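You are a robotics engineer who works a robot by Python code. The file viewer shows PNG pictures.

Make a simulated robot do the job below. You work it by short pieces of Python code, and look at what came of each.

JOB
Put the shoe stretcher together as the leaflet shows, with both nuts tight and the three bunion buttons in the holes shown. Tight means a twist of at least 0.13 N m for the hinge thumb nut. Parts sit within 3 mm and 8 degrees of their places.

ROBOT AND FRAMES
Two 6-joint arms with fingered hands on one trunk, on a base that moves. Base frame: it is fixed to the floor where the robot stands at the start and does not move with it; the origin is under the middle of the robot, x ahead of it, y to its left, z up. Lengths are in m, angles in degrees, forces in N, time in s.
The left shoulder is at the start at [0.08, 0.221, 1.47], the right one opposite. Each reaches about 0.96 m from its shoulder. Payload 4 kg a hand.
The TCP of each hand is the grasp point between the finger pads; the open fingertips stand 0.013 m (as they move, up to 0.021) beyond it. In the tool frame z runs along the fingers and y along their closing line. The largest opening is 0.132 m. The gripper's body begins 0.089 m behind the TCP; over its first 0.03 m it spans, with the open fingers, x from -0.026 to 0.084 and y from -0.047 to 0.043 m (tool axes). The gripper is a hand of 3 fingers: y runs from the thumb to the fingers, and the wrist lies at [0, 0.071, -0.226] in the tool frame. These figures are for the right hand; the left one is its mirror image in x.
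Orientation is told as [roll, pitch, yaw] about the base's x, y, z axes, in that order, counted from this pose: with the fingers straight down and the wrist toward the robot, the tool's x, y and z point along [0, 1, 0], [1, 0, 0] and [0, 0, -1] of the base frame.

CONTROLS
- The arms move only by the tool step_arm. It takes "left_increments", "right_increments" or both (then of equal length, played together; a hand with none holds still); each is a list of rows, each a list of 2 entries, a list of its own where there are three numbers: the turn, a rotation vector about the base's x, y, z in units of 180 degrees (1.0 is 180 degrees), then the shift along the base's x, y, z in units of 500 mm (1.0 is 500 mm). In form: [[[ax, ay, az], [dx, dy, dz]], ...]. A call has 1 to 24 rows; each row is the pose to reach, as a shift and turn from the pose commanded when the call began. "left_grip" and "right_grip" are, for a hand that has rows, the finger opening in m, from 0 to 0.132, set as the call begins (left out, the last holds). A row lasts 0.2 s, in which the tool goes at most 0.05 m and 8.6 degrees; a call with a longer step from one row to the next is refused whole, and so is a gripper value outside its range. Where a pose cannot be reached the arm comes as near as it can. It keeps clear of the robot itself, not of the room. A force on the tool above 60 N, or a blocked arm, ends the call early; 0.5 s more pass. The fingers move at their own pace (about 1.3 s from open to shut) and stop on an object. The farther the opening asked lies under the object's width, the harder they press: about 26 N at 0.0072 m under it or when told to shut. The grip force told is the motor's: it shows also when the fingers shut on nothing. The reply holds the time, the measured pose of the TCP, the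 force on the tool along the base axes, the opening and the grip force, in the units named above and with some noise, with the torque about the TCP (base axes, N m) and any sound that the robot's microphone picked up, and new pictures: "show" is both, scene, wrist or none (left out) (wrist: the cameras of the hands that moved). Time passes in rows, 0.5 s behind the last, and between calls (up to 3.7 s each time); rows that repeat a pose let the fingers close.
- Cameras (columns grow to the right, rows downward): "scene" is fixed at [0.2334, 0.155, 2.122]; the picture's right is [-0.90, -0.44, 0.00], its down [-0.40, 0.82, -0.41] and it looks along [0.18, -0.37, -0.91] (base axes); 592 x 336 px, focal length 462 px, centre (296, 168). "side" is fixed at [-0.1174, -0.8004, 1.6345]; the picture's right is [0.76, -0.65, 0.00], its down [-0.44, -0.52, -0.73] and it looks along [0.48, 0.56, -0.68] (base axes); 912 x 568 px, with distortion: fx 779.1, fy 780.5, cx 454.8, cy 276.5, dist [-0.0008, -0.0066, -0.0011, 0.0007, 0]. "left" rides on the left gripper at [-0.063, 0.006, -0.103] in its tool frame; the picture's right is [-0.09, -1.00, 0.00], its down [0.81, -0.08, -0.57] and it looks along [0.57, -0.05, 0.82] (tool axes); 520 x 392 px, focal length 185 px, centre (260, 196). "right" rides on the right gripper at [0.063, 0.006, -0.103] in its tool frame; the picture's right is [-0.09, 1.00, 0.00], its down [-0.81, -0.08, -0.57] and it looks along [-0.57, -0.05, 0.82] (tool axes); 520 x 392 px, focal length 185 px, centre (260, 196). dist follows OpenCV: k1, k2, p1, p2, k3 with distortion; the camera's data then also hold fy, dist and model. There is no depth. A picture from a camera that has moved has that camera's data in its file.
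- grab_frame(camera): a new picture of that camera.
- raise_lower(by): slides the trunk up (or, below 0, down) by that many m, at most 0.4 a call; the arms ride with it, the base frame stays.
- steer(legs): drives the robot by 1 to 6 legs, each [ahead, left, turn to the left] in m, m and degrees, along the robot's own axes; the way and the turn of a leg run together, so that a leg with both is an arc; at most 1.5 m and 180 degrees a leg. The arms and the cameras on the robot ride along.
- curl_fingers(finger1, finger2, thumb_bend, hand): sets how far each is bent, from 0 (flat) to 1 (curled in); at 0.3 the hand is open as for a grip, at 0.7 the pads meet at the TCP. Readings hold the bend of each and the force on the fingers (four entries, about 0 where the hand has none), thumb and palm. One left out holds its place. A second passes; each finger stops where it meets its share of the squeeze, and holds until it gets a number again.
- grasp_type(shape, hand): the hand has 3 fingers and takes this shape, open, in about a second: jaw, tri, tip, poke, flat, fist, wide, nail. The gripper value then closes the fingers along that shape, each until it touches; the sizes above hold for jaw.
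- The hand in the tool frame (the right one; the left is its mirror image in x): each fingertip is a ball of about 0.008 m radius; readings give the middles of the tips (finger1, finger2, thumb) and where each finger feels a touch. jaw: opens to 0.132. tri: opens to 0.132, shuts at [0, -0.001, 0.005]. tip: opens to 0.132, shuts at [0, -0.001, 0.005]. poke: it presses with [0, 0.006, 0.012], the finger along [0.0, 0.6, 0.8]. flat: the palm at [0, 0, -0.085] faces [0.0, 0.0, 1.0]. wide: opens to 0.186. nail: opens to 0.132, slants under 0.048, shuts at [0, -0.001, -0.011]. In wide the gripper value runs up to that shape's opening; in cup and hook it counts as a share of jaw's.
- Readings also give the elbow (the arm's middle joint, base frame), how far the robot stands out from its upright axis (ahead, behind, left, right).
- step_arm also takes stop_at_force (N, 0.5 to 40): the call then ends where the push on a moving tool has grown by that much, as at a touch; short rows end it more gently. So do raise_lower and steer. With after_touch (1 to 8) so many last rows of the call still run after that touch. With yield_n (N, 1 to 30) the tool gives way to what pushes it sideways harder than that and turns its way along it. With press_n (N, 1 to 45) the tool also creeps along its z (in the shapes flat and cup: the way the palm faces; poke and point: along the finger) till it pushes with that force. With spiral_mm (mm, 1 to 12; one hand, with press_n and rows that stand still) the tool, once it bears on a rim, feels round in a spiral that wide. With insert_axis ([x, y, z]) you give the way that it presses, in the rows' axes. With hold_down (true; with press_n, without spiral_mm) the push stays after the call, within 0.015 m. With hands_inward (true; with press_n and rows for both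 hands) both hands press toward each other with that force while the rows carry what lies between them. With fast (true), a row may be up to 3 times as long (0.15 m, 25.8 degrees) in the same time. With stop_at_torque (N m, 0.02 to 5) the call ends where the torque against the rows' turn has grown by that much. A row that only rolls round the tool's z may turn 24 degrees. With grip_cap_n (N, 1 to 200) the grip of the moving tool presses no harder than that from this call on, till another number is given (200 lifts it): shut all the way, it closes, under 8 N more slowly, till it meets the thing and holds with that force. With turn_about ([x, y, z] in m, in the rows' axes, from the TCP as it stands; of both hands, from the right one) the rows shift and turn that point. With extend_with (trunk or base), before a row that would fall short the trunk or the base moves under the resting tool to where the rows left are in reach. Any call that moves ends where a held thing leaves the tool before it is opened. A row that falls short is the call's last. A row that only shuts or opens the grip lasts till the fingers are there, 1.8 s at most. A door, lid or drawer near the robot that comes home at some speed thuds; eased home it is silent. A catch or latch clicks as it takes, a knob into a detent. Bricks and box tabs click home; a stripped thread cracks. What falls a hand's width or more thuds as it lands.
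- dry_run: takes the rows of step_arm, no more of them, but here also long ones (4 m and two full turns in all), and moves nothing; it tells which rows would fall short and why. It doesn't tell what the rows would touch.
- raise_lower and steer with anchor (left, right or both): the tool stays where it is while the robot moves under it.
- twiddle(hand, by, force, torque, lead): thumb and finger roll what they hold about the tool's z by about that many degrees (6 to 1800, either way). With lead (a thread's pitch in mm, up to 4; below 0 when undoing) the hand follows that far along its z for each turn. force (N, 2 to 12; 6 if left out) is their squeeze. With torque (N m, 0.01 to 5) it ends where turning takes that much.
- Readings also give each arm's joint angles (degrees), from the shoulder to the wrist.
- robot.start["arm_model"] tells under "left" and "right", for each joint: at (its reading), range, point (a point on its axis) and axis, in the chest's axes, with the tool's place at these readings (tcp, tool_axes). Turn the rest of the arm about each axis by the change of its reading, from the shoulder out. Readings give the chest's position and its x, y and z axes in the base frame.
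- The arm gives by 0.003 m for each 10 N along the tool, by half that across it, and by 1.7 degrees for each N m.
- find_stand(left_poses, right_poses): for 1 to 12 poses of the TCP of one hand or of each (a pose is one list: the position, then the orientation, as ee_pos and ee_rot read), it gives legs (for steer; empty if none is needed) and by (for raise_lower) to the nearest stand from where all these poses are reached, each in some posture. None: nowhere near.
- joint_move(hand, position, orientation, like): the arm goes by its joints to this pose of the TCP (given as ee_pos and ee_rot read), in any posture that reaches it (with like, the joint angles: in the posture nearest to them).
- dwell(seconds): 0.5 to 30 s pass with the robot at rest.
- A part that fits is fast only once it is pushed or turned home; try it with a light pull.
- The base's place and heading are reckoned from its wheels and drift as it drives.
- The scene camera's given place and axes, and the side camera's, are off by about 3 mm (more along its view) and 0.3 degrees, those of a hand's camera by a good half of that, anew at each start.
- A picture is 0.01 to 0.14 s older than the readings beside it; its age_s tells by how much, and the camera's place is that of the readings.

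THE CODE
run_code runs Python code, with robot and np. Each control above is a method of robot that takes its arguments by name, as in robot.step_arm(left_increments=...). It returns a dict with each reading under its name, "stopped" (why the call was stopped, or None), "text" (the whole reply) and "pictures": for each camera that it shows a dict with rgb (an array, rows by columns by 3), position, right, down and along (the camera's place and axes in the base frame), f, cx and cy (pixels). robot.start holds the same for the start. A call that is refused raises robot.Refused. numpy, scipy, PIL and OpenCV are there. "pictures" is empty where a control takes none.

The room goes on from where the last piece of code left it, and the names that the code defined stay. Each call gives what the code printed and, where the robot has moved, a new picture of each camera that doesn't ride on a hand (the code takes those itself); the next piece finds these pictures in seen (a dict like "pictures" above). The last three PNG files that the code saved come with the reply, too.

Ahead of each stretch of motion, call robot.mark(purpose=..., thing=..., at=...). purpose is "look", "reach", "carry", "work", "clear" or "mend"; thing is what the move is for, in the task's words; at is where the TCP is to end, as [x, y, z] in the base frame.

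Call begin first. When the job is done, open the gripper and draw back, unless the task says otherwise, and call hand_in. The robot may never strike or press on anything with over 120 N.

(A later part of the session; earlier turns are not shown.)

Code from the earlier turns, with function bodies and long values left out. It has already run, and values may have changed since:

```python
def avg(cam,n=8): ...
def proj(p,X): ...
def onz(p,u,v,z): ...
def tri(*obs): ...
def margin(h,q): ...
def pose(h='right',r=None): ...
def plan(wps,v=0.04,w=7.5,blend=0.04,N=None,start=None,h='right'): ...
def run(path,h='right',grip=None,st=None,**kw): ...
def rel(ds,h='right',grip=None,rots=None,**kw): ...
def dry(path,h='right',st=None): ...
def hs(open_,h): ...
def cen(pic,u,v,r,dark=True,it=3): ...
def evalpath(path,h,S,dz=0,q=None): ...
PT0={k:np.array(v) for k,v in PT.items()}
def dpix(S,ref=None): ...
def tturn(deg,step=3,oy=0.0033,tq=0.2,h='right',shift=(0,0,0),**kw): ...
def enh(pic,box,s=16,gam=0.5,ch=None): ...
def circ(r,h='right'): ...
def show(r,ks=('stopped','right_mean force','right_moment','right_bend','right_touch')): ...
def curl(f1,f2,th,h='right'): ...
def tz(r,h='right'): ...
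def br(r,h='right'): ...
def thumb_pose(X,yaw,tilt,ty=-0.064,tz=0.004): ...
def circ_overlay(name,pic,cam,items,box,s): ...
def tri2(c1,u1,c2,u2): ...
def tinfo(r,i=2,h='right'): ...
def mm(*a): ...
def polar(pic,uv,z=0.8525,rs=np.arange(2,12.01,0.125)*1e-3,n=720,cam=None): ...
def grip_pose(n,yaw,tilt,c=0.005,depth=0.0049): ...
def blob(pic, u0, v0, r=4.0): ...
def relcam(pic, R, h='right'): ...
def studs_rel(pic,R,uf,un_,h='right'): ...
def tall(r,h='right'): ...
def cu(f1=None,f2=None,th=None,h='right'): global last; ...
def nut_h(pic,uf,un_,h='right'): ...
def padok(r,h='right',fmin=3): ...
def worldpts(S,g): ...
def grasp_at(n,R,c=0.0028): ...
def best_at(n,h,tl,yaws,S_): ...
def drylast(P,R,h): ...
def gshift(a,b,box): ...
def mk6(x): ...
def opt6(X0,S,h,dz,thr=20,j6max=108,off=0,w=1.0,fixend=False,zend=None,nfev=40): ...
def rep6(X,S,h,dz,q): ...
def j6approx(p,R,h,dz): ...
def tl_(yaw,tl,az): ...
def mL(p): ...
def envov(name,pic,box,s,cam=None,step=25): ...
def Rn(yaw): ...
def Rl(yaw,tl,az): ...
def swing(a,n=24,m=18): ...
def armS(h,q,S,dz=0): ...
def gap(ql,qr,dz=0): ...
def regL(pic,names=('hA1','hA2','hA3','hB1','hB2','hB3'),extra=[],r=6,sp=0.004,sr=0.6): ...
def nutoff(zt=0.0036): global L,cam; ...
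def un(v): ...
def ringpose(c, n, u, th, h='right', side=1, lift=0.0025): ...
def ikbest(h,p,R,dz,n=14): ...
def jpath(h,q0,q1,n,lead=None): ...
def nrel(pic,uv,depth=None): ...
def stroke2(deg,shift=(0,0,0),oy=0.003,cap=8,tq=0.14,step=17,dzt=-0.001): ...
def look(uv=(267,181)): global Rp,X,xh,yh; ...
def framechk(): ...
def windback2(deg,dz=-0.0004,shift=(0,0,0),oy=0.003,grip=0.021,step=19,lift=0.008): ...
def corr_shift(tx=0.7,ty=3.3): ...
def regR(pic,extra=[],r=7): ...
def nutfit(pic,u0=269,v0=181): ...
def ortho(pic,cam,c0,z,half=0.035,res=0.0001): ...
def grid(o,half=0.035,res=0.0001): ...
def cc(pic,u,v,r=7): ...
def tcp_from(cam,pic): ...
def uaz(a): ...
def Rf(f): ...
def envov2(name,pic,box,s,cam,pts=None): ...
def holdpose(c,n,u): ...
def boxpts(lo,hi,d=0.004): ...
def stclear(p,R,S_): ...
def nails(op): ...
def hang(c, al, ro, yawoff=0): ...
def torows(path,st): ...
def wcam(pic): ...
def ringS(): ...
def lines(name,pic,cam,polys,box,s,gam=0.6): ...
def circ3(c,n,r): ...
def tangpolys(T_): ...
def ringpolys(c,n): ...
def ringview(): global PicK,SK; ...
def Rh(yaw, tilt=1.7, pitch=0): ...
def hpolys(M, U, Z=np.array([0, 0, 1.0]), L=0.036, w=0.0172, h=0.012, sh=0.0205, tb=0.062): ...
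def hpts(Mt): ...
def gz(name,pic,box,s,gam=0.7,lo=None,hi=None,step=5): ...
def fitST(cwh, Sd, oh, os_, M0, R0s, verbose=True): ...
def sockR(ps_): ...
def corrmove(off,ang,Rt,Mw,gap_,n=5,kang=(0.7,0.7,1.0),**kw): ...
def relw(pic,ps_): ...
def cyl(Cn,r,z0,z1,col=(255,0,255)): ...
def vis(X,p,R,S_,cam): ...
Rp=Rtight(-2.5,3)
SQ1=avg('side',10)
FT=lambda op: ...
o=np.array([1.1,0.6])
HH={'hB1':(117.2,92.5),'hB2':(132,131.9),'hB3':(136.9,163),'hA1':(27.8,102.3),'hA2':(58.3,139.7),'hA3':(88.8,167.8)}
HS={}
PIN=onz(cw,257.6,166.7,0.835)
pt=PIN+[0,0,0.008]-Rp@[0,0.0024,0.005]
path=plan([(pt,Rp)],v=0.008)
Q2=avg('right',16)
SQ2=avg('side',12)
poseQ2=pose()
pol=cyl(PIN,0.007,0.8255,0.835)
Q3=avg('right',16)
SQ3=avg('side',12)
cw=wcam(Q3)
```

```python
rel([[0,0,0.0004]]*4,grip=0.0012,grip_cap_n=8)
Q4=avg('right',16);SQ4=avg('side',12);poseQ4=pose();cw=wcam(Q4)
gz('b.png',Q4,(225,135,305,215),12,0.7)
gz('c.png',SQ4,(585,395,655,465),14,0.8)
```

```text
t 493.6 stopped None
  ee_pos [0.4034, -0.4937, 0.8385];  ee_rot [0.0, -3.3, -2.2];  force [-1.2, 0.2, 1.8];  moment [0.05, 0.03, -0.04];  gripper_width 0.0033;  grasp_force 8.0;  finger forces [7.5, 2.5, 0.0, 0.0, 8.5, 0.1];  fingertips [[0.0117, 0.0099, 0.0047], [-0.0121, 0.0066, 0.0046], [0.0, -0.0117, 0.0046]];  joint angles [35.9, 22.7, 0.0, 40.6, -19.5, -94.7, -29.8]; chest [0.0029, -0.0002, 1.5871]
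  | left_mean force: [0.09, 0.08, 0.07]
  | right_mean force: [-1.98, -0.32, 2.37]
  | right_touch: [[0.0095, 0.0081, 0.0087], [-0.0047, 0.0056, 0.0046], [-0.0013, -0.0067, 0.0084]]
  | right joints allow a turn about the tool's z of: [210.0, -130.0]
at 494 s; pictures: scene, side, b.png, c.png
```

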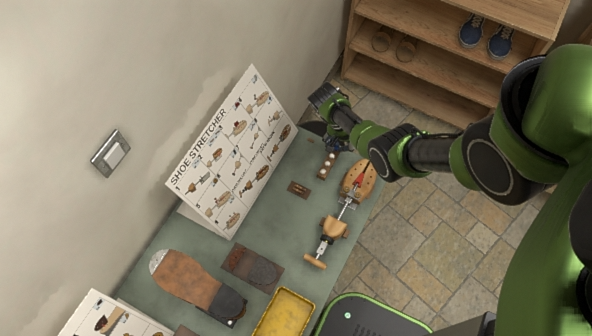

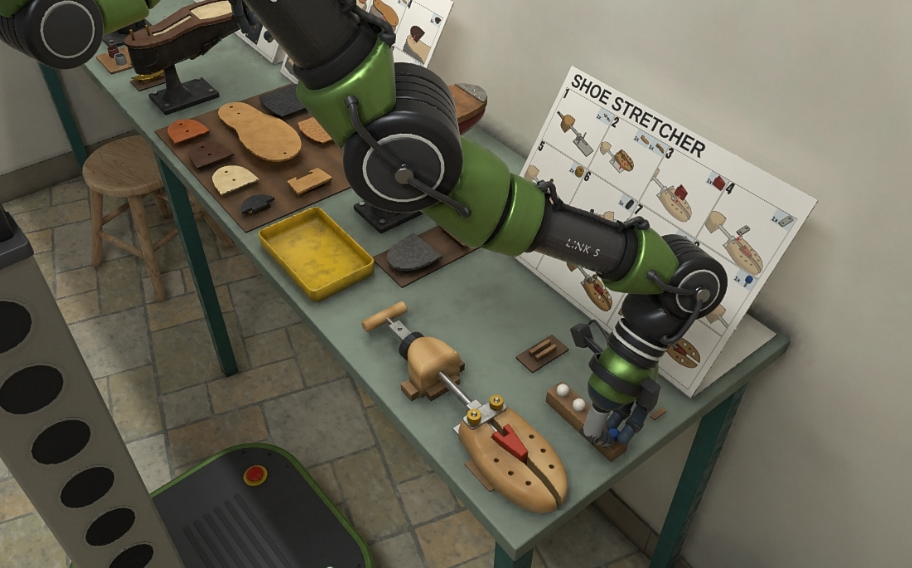

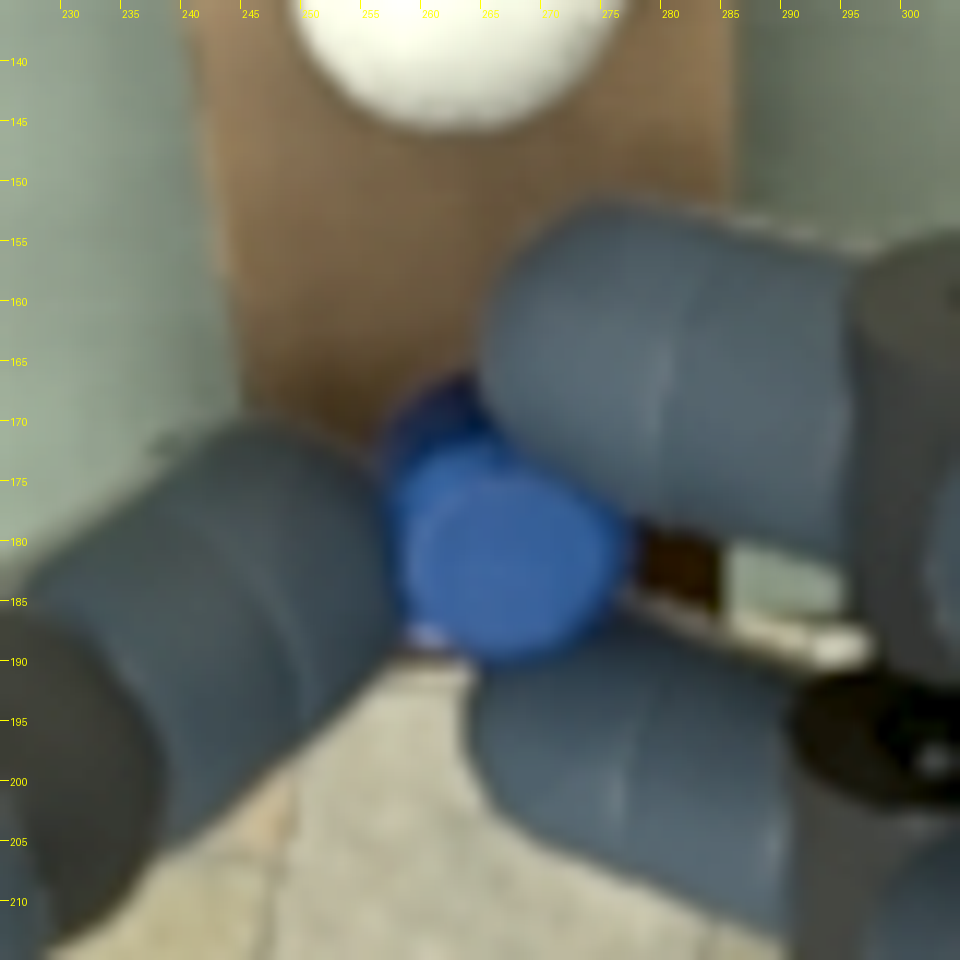

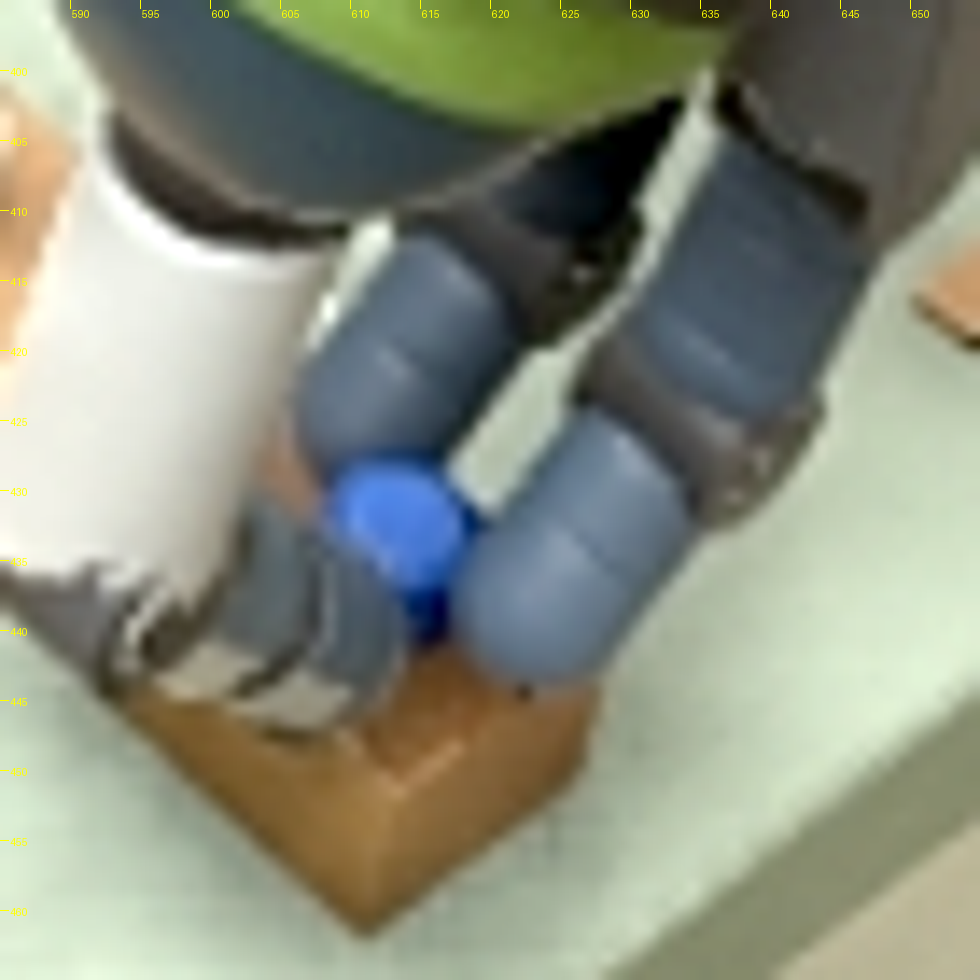

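```python
robot.mark(purpose='carry',thing='blue pin',at=[0.312,-0.178,0.85])
rel([[0,0,0.001],[0,0,0.002],[0,0,0.0032],[0,0,0.004]])
Q5=avg('right',16);SQ5=avg('side',12);poseQ5=pose();cw=wcam(Q5)
gz('b.png',Q5,(225,135,305,215),12,0.7)
gz('c.png',SQ5,(585,395,655,465),14,0.8)
```

```text
t 494.8 stopped None
  ee_pos [0.4037, -0.4938, 0.8414];  ee_rot [0.1, -3.1, -2.2];  force [0.5, -0.3, -0.4];  moment [0.01, -0.02, 0.01];  gripper_width 0.0023;  grasp_force 8.2;  finger forces [6.0, 3.0, 0.0, 0.1, 7.1, 0.0];  fingertips [[0.0113, 0.011, 0.006], [-0.0121, 0.0066, 0.0046], [0.0006, -0.0106, 0.0046]];  joint angles [35.9, 22.3, 0.0, 42.1, -19.5, -95.8, -30.1]; chest [0.0039, -0.0017, 1.5866]
  | right_touch: [[0.0063, 0.007, 0.0053], [-0.0054, 0.0062, 0.0044], [-0.0001, -0.0028, 0.0051]]
  | right joints allow a turn about the tool's z of: [210.0, -130.0]
at 495 s; pictures: scene, side, b.png, c.png
```

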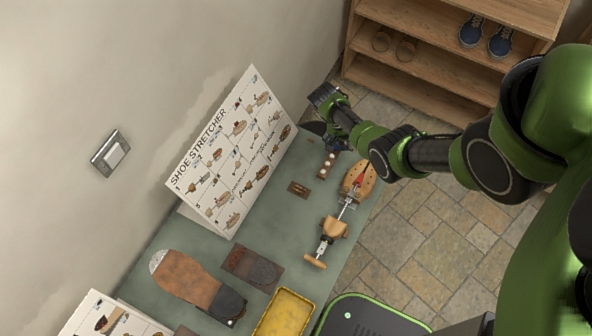

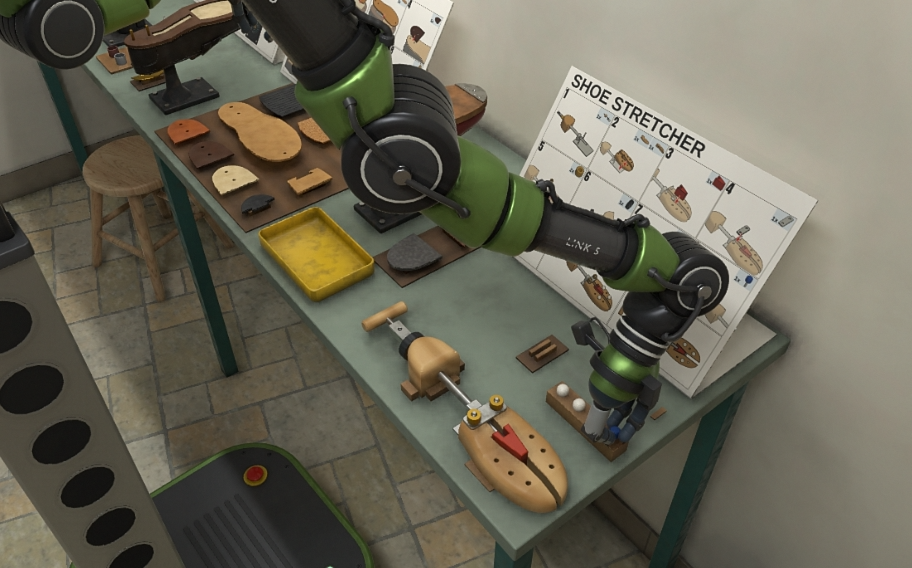

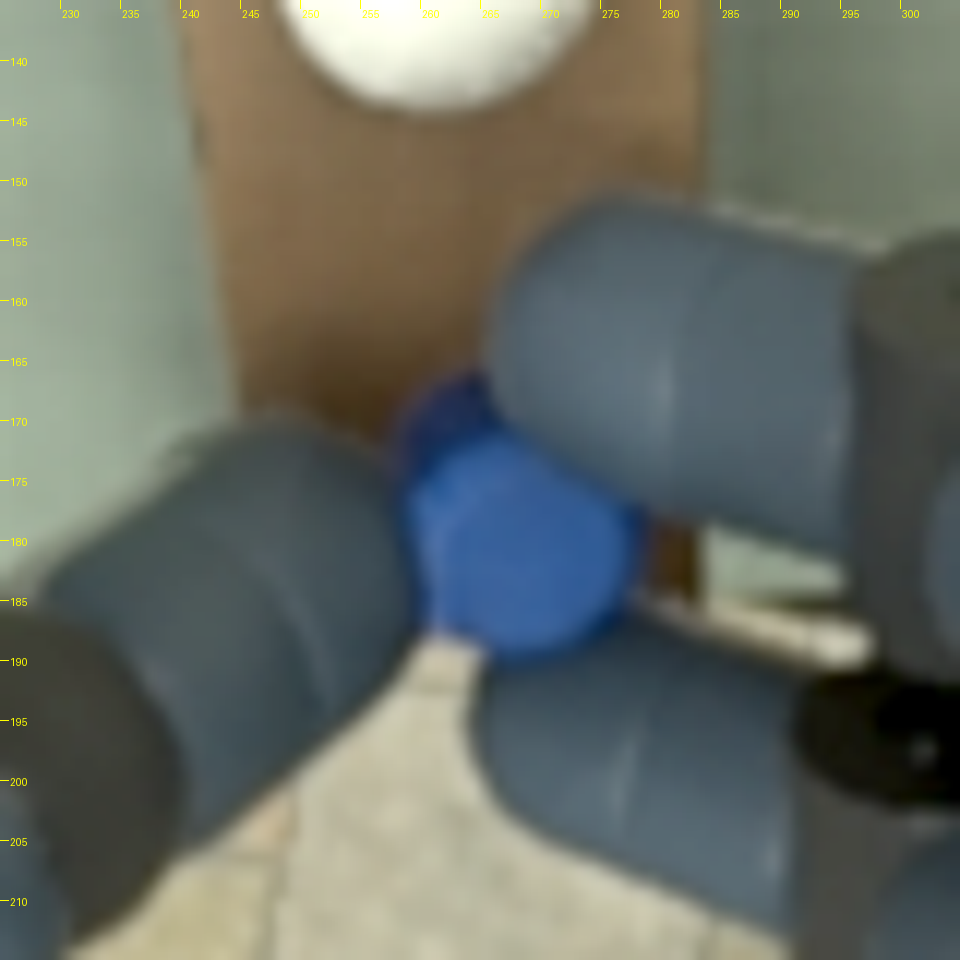

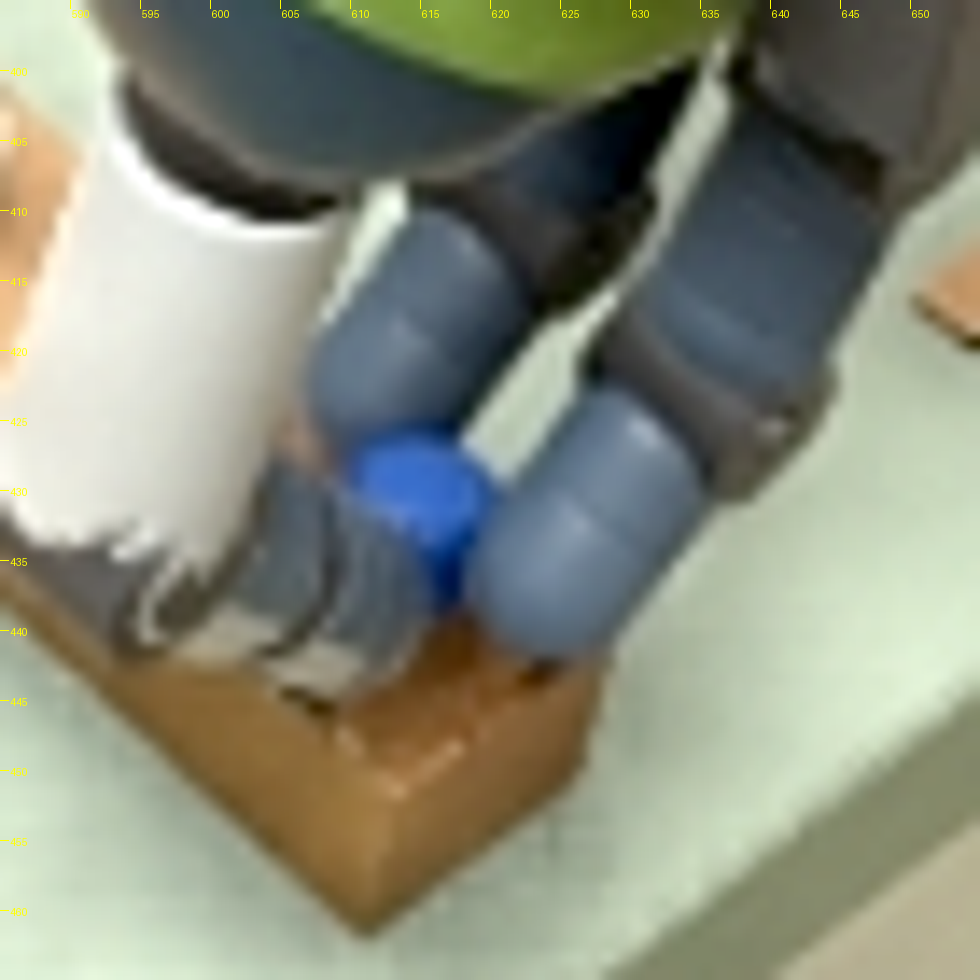

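```python
rel([[0,0,z*1e-3] for z in(3,7,12,18,24,29,32)])
Q6=avg('right',16);SQ6=avg('side',24);poseQ6=pose();cw=wcam(Q6)
gz('b.png',Q6,(225,135,305,215),12,0.7)
gz('c.png',SQ6,(590,385,650,455),15,0.8)
```

```text
t 496.6 stopped None
  ee_pos [0.4038, -0.4935, 0.8728];  ee_rot [0.0, -3.2, -2.1];  force [-0.3, 0.5, 0.2];  moment [0.03, -0.01, 0.02];  gripper_width 0.0019;  grasp_force 6.1;  finger forces [5.5, 2.7, 0.0, 0.0, 5.8, 0.1];  fingertips [[0.0113, 0.011, 0.006], [-0.0116, 0.0082, 0.0052], [0.0006, -0.0106, 0.0046]];  joint angles [35.8, 18.2, 0.0, 54.4, -20.0, -103.6, -32.9]; chest [0.0038, -0.0015, 1.5866]
  | right_touch: [[0.0071, 0.0074, 0.0049], [-0.0047, 0.0065, 0.005], [-0.0004, -0.0036, 0.0055]]
  | right joints allow a turn about the tool's z of: [210.0, -130.0]
at 497 s; pictures: scene, side, b.png, c.png
```

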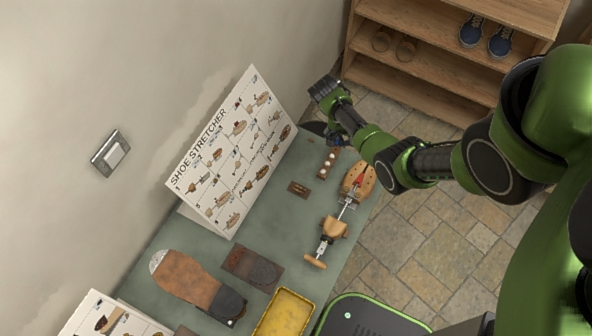

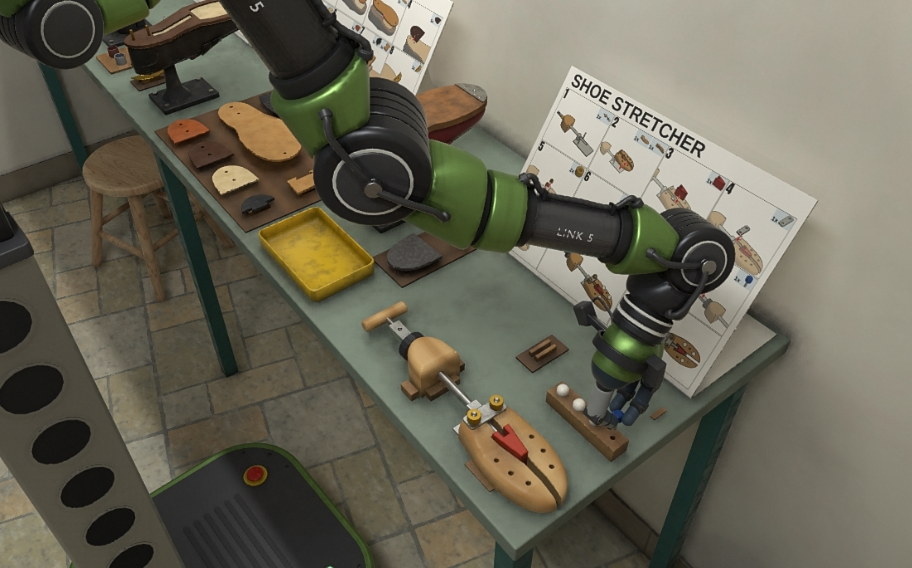

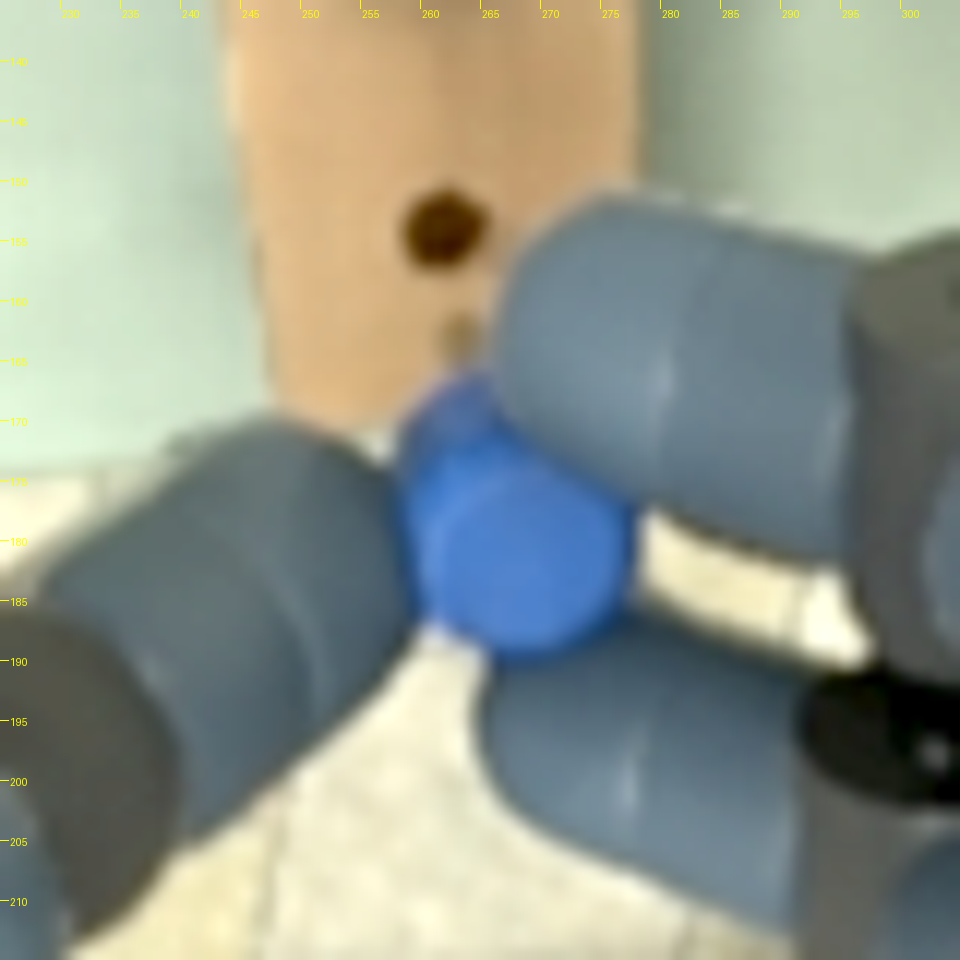

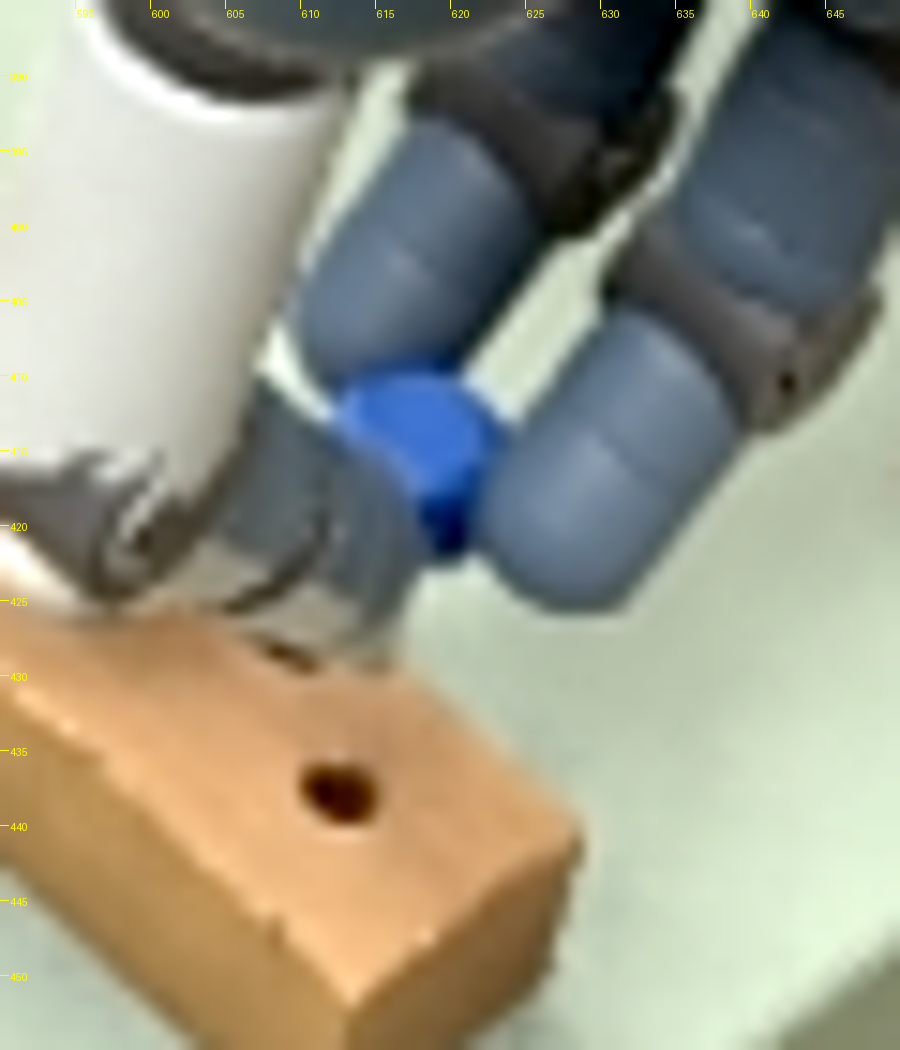

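```python
Q6=avg('right',30)
gz('b.png',Q6,(252,146,282,176),30,1.0)
gz('c.png',SQ6,(604,416,628,442),36,1.0)
p,R=poseQ6
hole=tri((SQ6,*(o+[612.5,437.9])),(cw,262,154));print('hole',hole)
top=tri((SQ6,*(o+[618.0,413.3])),(cw,268.2,180.6));print('top',top,(R.T@(top[0]-p)*1e3).round(1))
tip=tri((SQ6,*(o+[614.6,428.3])),(cw,263.6,162.8));print('tip',tip,(R.T@(tip[0]-p)*1e3).round(1))
print((tip[0]-top[0])*1e3)
```

```text
hole (array([ 0.4064, -0.493 ,  0.8254]), [0.0, 0.0])
top (array([ 0.4076, -0.4918,  0.873 ]), [0.0001, 0.0001]) [1.8 3.7 0. ]
tip (array([ 0.4066, -0.4925,  0.8445]), [0.0002, 0.0002]) [ 1.1  1.2 28.4]
[ -1.   -0.7 -28.5]
at 497 s; pictures: b.png, c.png
```

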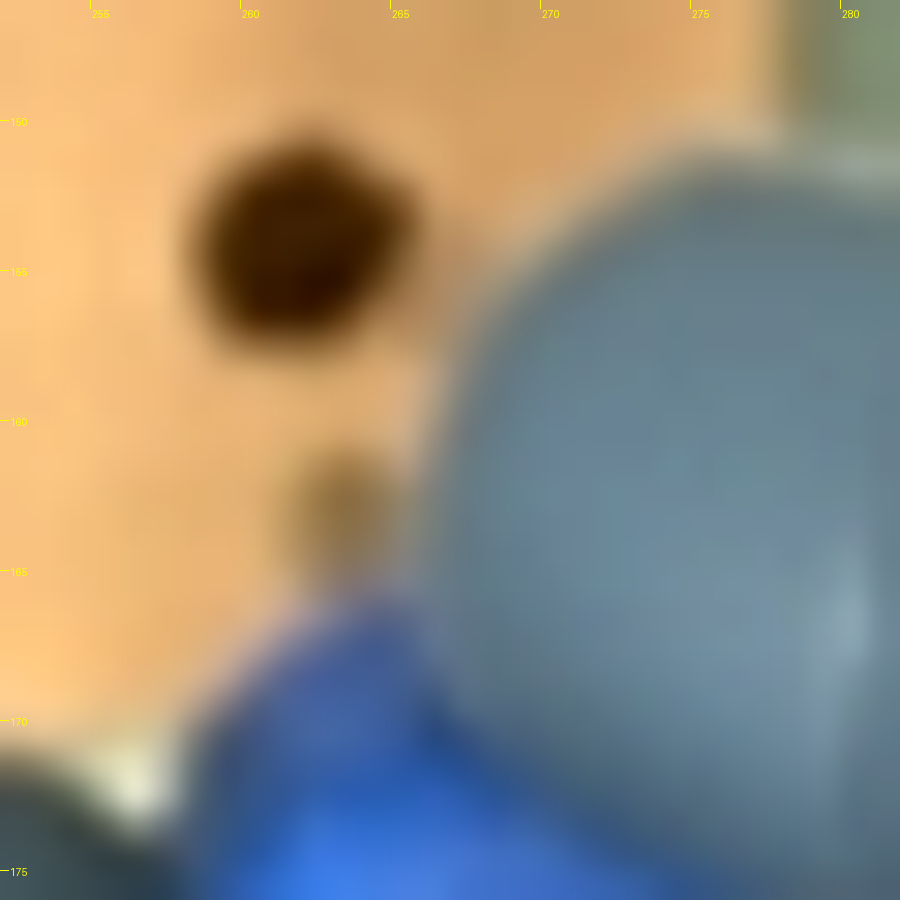

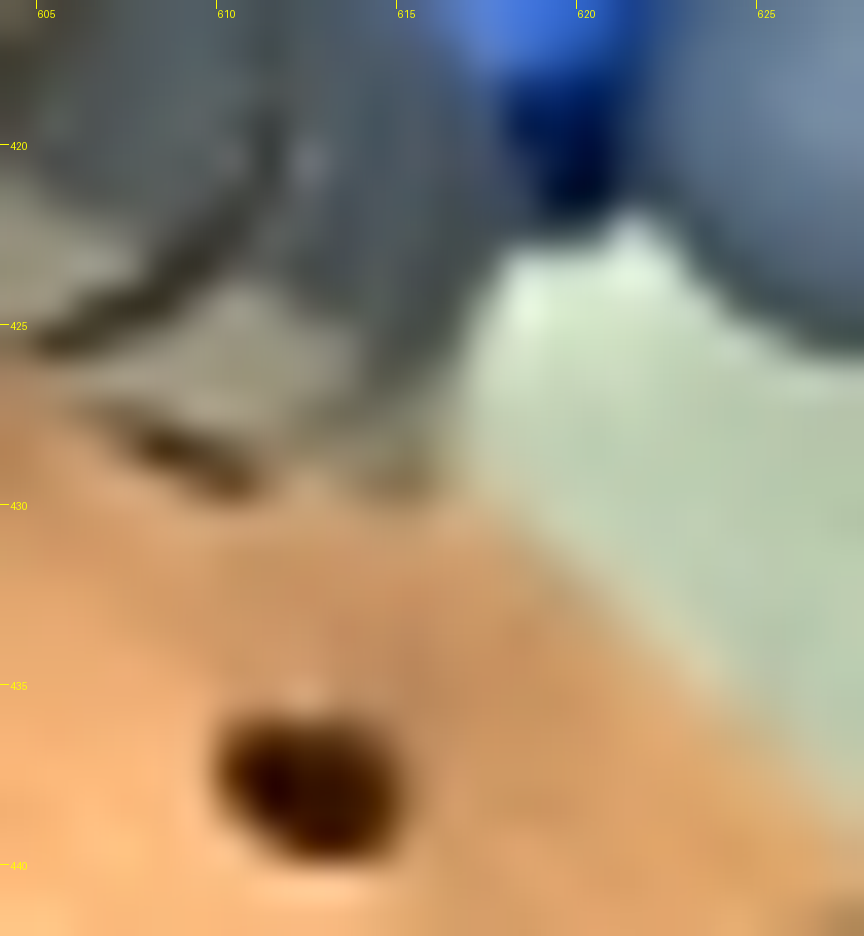

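```python
TIPt=np.array([0.0011,0.0012,0.0284]);TOPt=np.array([0.0018,0.0037,0.0])
Ri=Rh(-22,5.2,1.2);print((Ri@(TIPt-TOPt)*1e3).round(2))
HPt=np.array([0.3125,-0.1800,0.8355])
pi_=HPt+[0,0,0.010]-Ri@TIPt;print(pi_)
SS=np.vstack([hs(0.003,'right'),[[0.001,0.0015,z,0.003] for z in(0.015,0.02,0.025,0.03)]])
path=plan([(np.array([0.392,-0.488,0.886]),Rh(-4,4,0)),(np.array([0.385,-0.25,0.884]),Rh(-25,9,1)),(np.array([0.36,-0.182,0.88]),Rh(-25,8,1.2)),(pi_+[0.006,0,0.002],Ri),(pi_,Ri)],v=0.03,w=5,blend=0.03)
qs=evalpath(path,'right',SS);print([np.round(stclear(p,R,SS)).tolist() for p,R in path]);d=dry(path);print(len(path),d)
```

```text
[  0.04  -0.13 -28.52]
[ 0.3084 -0.1802  0.8736]
n 14 margin [9, 6, 4, 3, 2, 2, 2, 3, 4, 6, 7, 6, 6, 6]
 clear [150, 157, 159, 161, 162, 164, 166, 167, 157, 131, 107, 99, 106, 110] arm 186
[[188.0, 48.0], [171.0, 51.0], [145.0, 51.0], [116.0, 51.0], [88.0, 50.0], [62.0, 50.0], [42.0, 50.0], [35.0, 50.0], [32.0, 49.0], [26.0, 48.0], [27.0, 46.0], [18.0, 43.0], [11.0, 41.0], [8.0, 39.0]]
14 every row is in reach
at 497 s; pictures: scene, side
```

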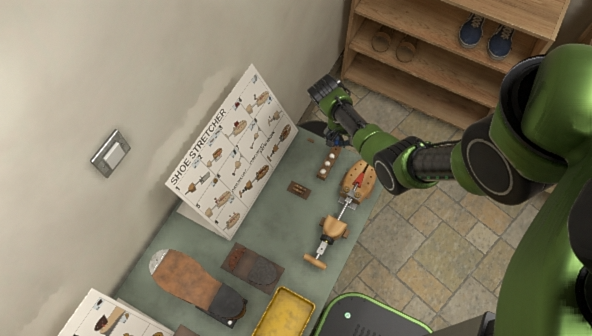

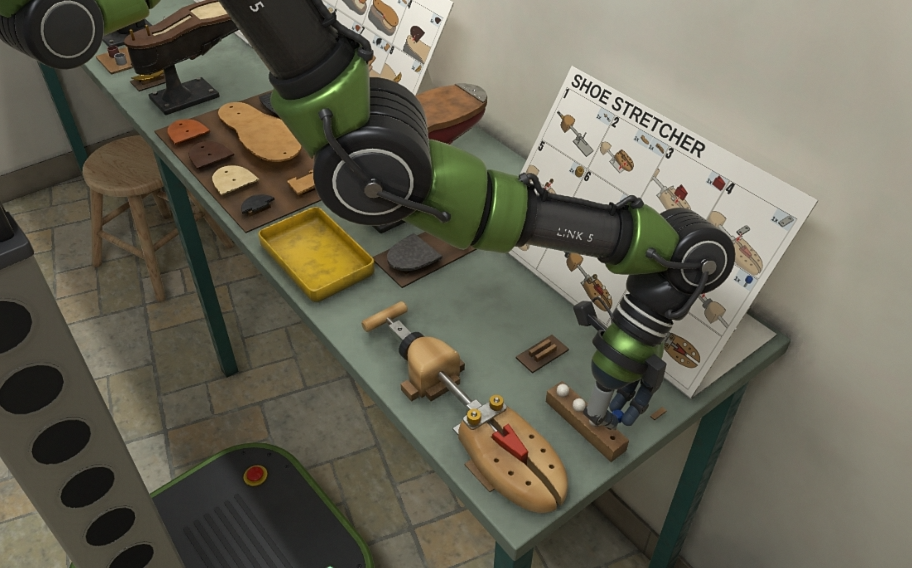

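```python
path=plan([(np.array([0.392,-0.486,0.885]),Rh(-6,6.5,0)),(np.array([0.385,-0.36,0.884]),Rh(-18,11,0.5)),(np.array([0.385,-0.24,0.883]),Rh(-25,10,1)),(np.array([0.36,-0.182,0.88]),Rh(-25,8,1.2)),(pi_+[0.006,0,0.002],Ri),(pi_,Ri)],v=0.03,w=5,blend=0.03)
qs=evalpath(path,'right',SS);d=dry(path);print(len(path),d)
if min(margin('right',q) for q in qs)>3.5 and 'every' in d:
    run(path)
    Q7=avg('right',30);SQ7=avg('side',30);poseQ7=pose();cw=wcam(Q7)
    gz('a.png',Q7,(225,125,305,205),12,0.7)
    gz('b.png',Q7,(250,144,280,174),30,1.0)
    gz('c.png',SQ7,(380,295,420,340),22,1.0)
```

```text
n 15 margin [10, 8, 6, 6, 5, 5, 5, 5, 5, 6, 6, 7, 6, 6, 6]
 clear [146, 157, 159, 161, 163, 165, 166, 167, 168, 150, 125, 104, 99, 106, 110] arm 184
15 every row is in reach
t 501.0 stopped None
  ee_pos [0.3078, -0.1807, 0.8741];  ee_rot [1.0, -5.0, -22.0];  force [-0.2, 0.5, -0.2];  moment [0.02, 0.0, -0.03];  gripper_width 0.0014;  grasp_force 5.8;  finger forces [6.2, 2.9, 0.0, 0.0, 5.6, 0.0];  fingertips [[0.0116, 0.0103, 0.005], [-0.0116, 0.0082, 0.0052], [0.0006, -0.0106, 0.0046]];  joint angles [-3.6, -14.0, 0.0, 92.0, 15.9, -109.2, 26.2]; chest [0.0017, -0.0003, 1.5876]
  | right_touch: [[0.0075, 0.0069, 0.0048], [-0.006, 0.006, 0.0055], [0.0001, -0.0034, 0.0048]]
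  | right joints allow a turn about the tool's z of: [130.0, -200.0]
at 501 s; pictures: scene, side, a.png, b.png, c.png
```

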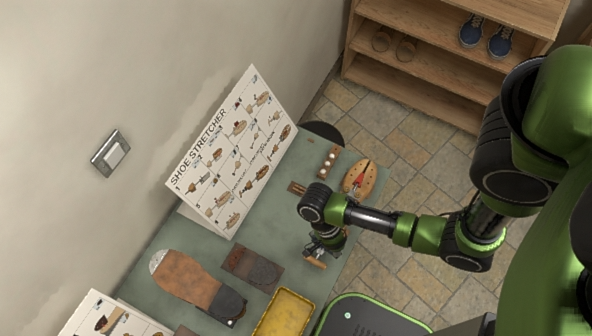

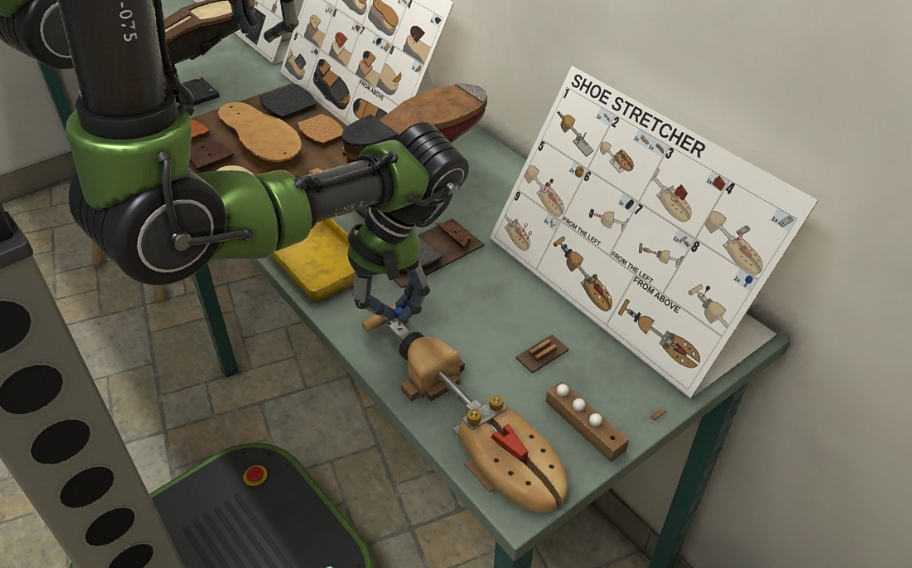

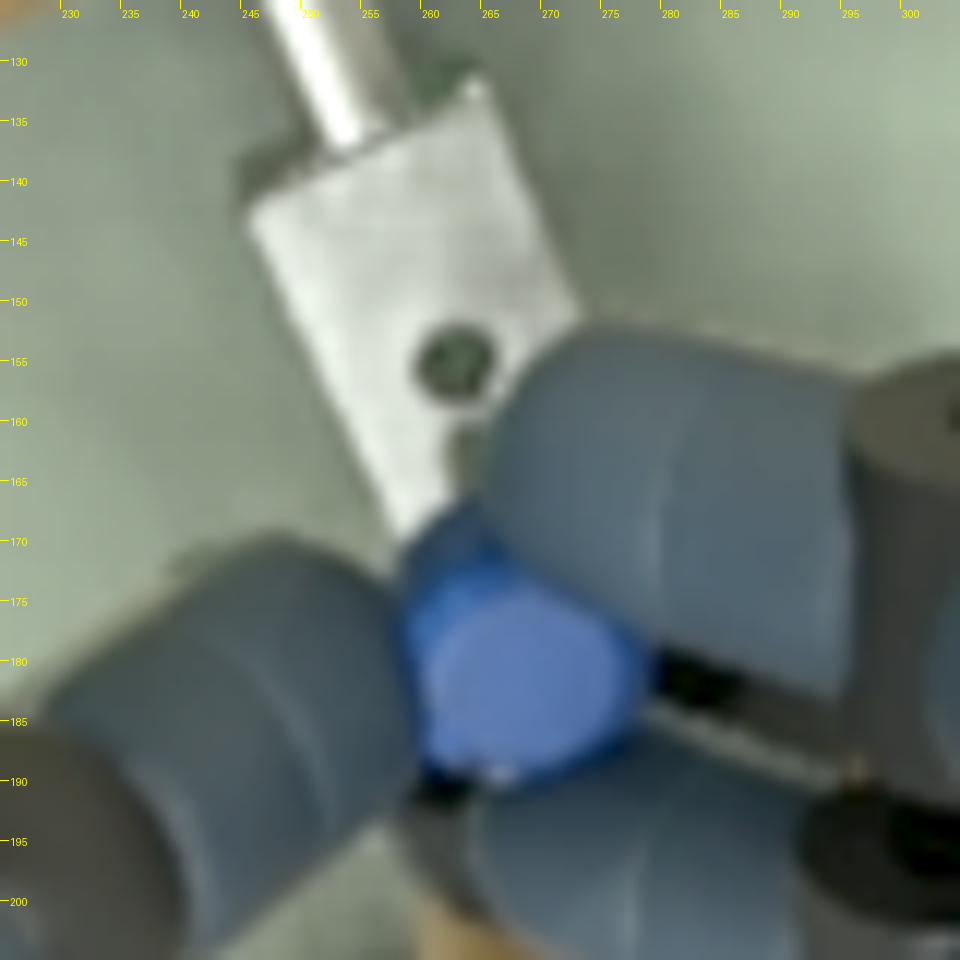

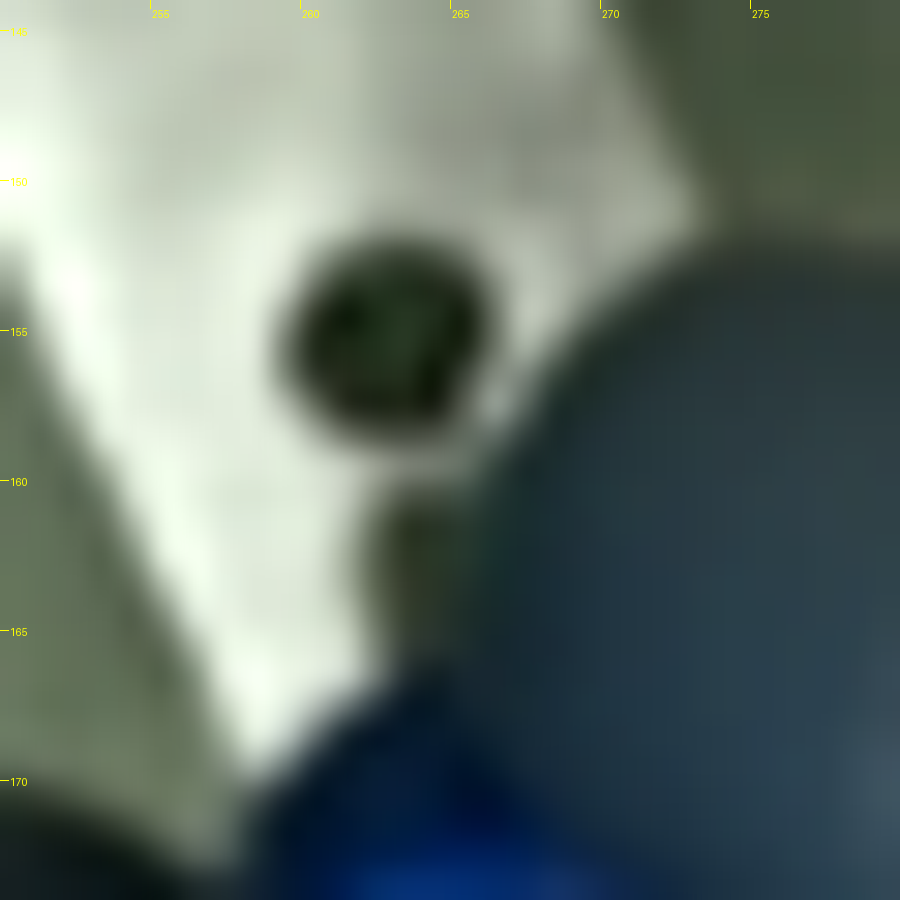

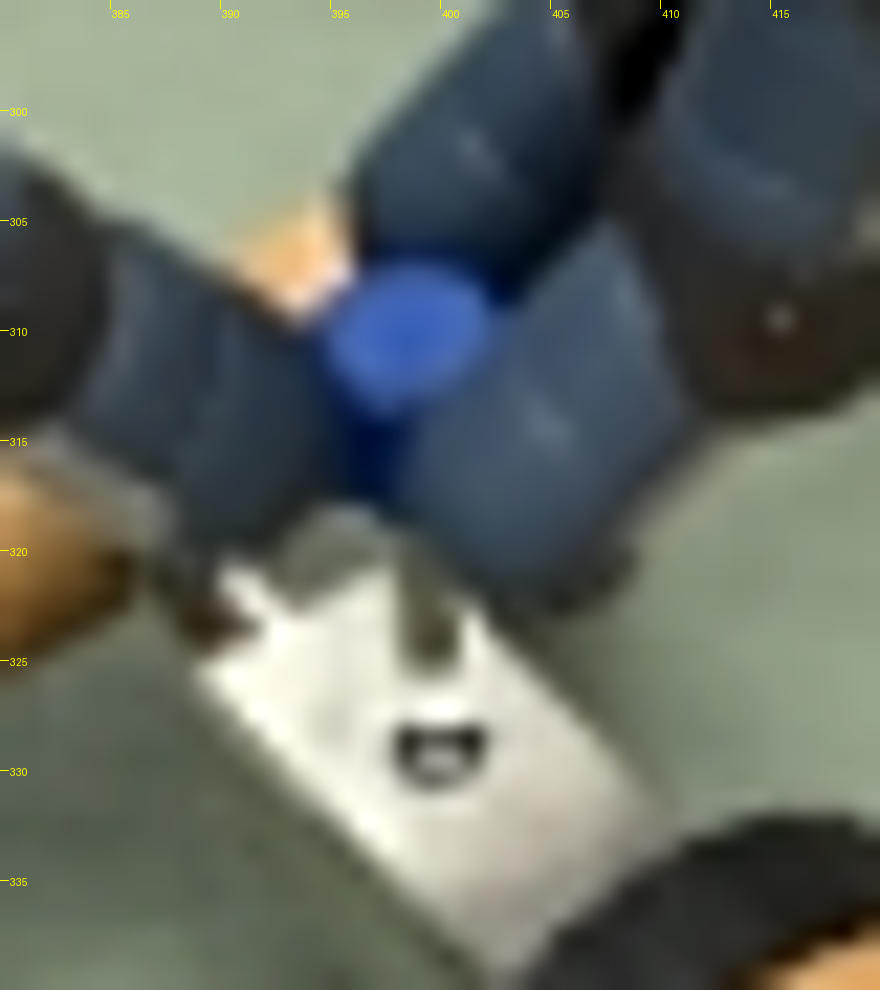

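```python
hole=tri((SQ7,399.9,328.9),(cw,263.1,155.3));tip=tri((SQ7,399.5,324.6),(cw,264.4,162.4));top=tri((SQ7,398.5,310.1),(cw,268.5,181))
print(hole,tip,top);print('tip-hole',(tip[0]-hole[0])*1e3,'tip-top',(tip[0]-top[0])*1e3)
p,R=poseQ7;print((R.T@(tip[0]-p)*1e3).round(1),(R.T@(top[0]-p)*1e3).round(1))
for z in(0,0.005,0.01): print(proj(cw,hole[0]+[0,0,z]),proj(SQ7,hole[0]+[0,0,z]))
```

```text
(array([ 0.313 , -0.1791,  0.8352]), [0.0001, 0.0001]) (array([ 0.3121, -0.1804,  0.8457]), [0.0003, 0.0003]) (array([ 0.3119, -0.1805,  0.8746]), [0.0001, 0.0001])
tip-hole [-0.9 -1.3 10.5] tip-top [  0.2   0.1 -28.9]
[ 1.4  1.4 28.7] [ 1.7  3.8 -0.1]
[262.929  155.3216] [399.9856 328.9556]
[263.5511 157.6853] [399.814  326.5015]
[264.2098 160.188 ] [399.6414 324.032 ]
at 501 s; pictures: none, as the robot has not moved
```

```python
d=np.array([0.0009,0.0013,0])
rel([d*0.6+[0,0,-0.002],d+[0,0,-0.005],d+[0,0,-0.007]])
Q8=avg('right',30);SQ8=avg('side',30);poseQ8=pose();cw=wcam(Q8)
gz('b.png',Q8,(250,144,280,174),30,1.0)
gz('c.png',SQ8,(385,305,415,338),30,1.0)
```

```text
t 501.9 stopped None
  ee_pos [0.3082, -0.1804, 0.8667];  ee_rot [1.0, -5.0, -22.0];  force [-0.1, -0.9, 0.1];  moment [-0.01, 0.01, 0.0];  gripper_width 0.0014;  grasp_force 6.0;  finger forces [6.2, 2.9, 0.1, 0.1, 5.6, 0.0];  fingertips [[0.0116, 0.0103, 0.005], [-0.0116, 0.0082, 0.0052], [0.0006, -0.0106, 0.0046]];  joint angles [-3.8, -13.6, 0.0, 90.4, 15.9, -108.0, 26.1]; chest [0.0017, -0.0004, 1.5876]
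  | right_touch: [[0.0069, 0.0074, 0.0047], [-0.0063, 0.0062, 0.0046], [0.0003, -0.0037, 0.0053]]
  | right joints allow a turn about the tool's z of: [130.0, -200.0]
at 502 s; pictures: scene, side, b.png, c.png
```

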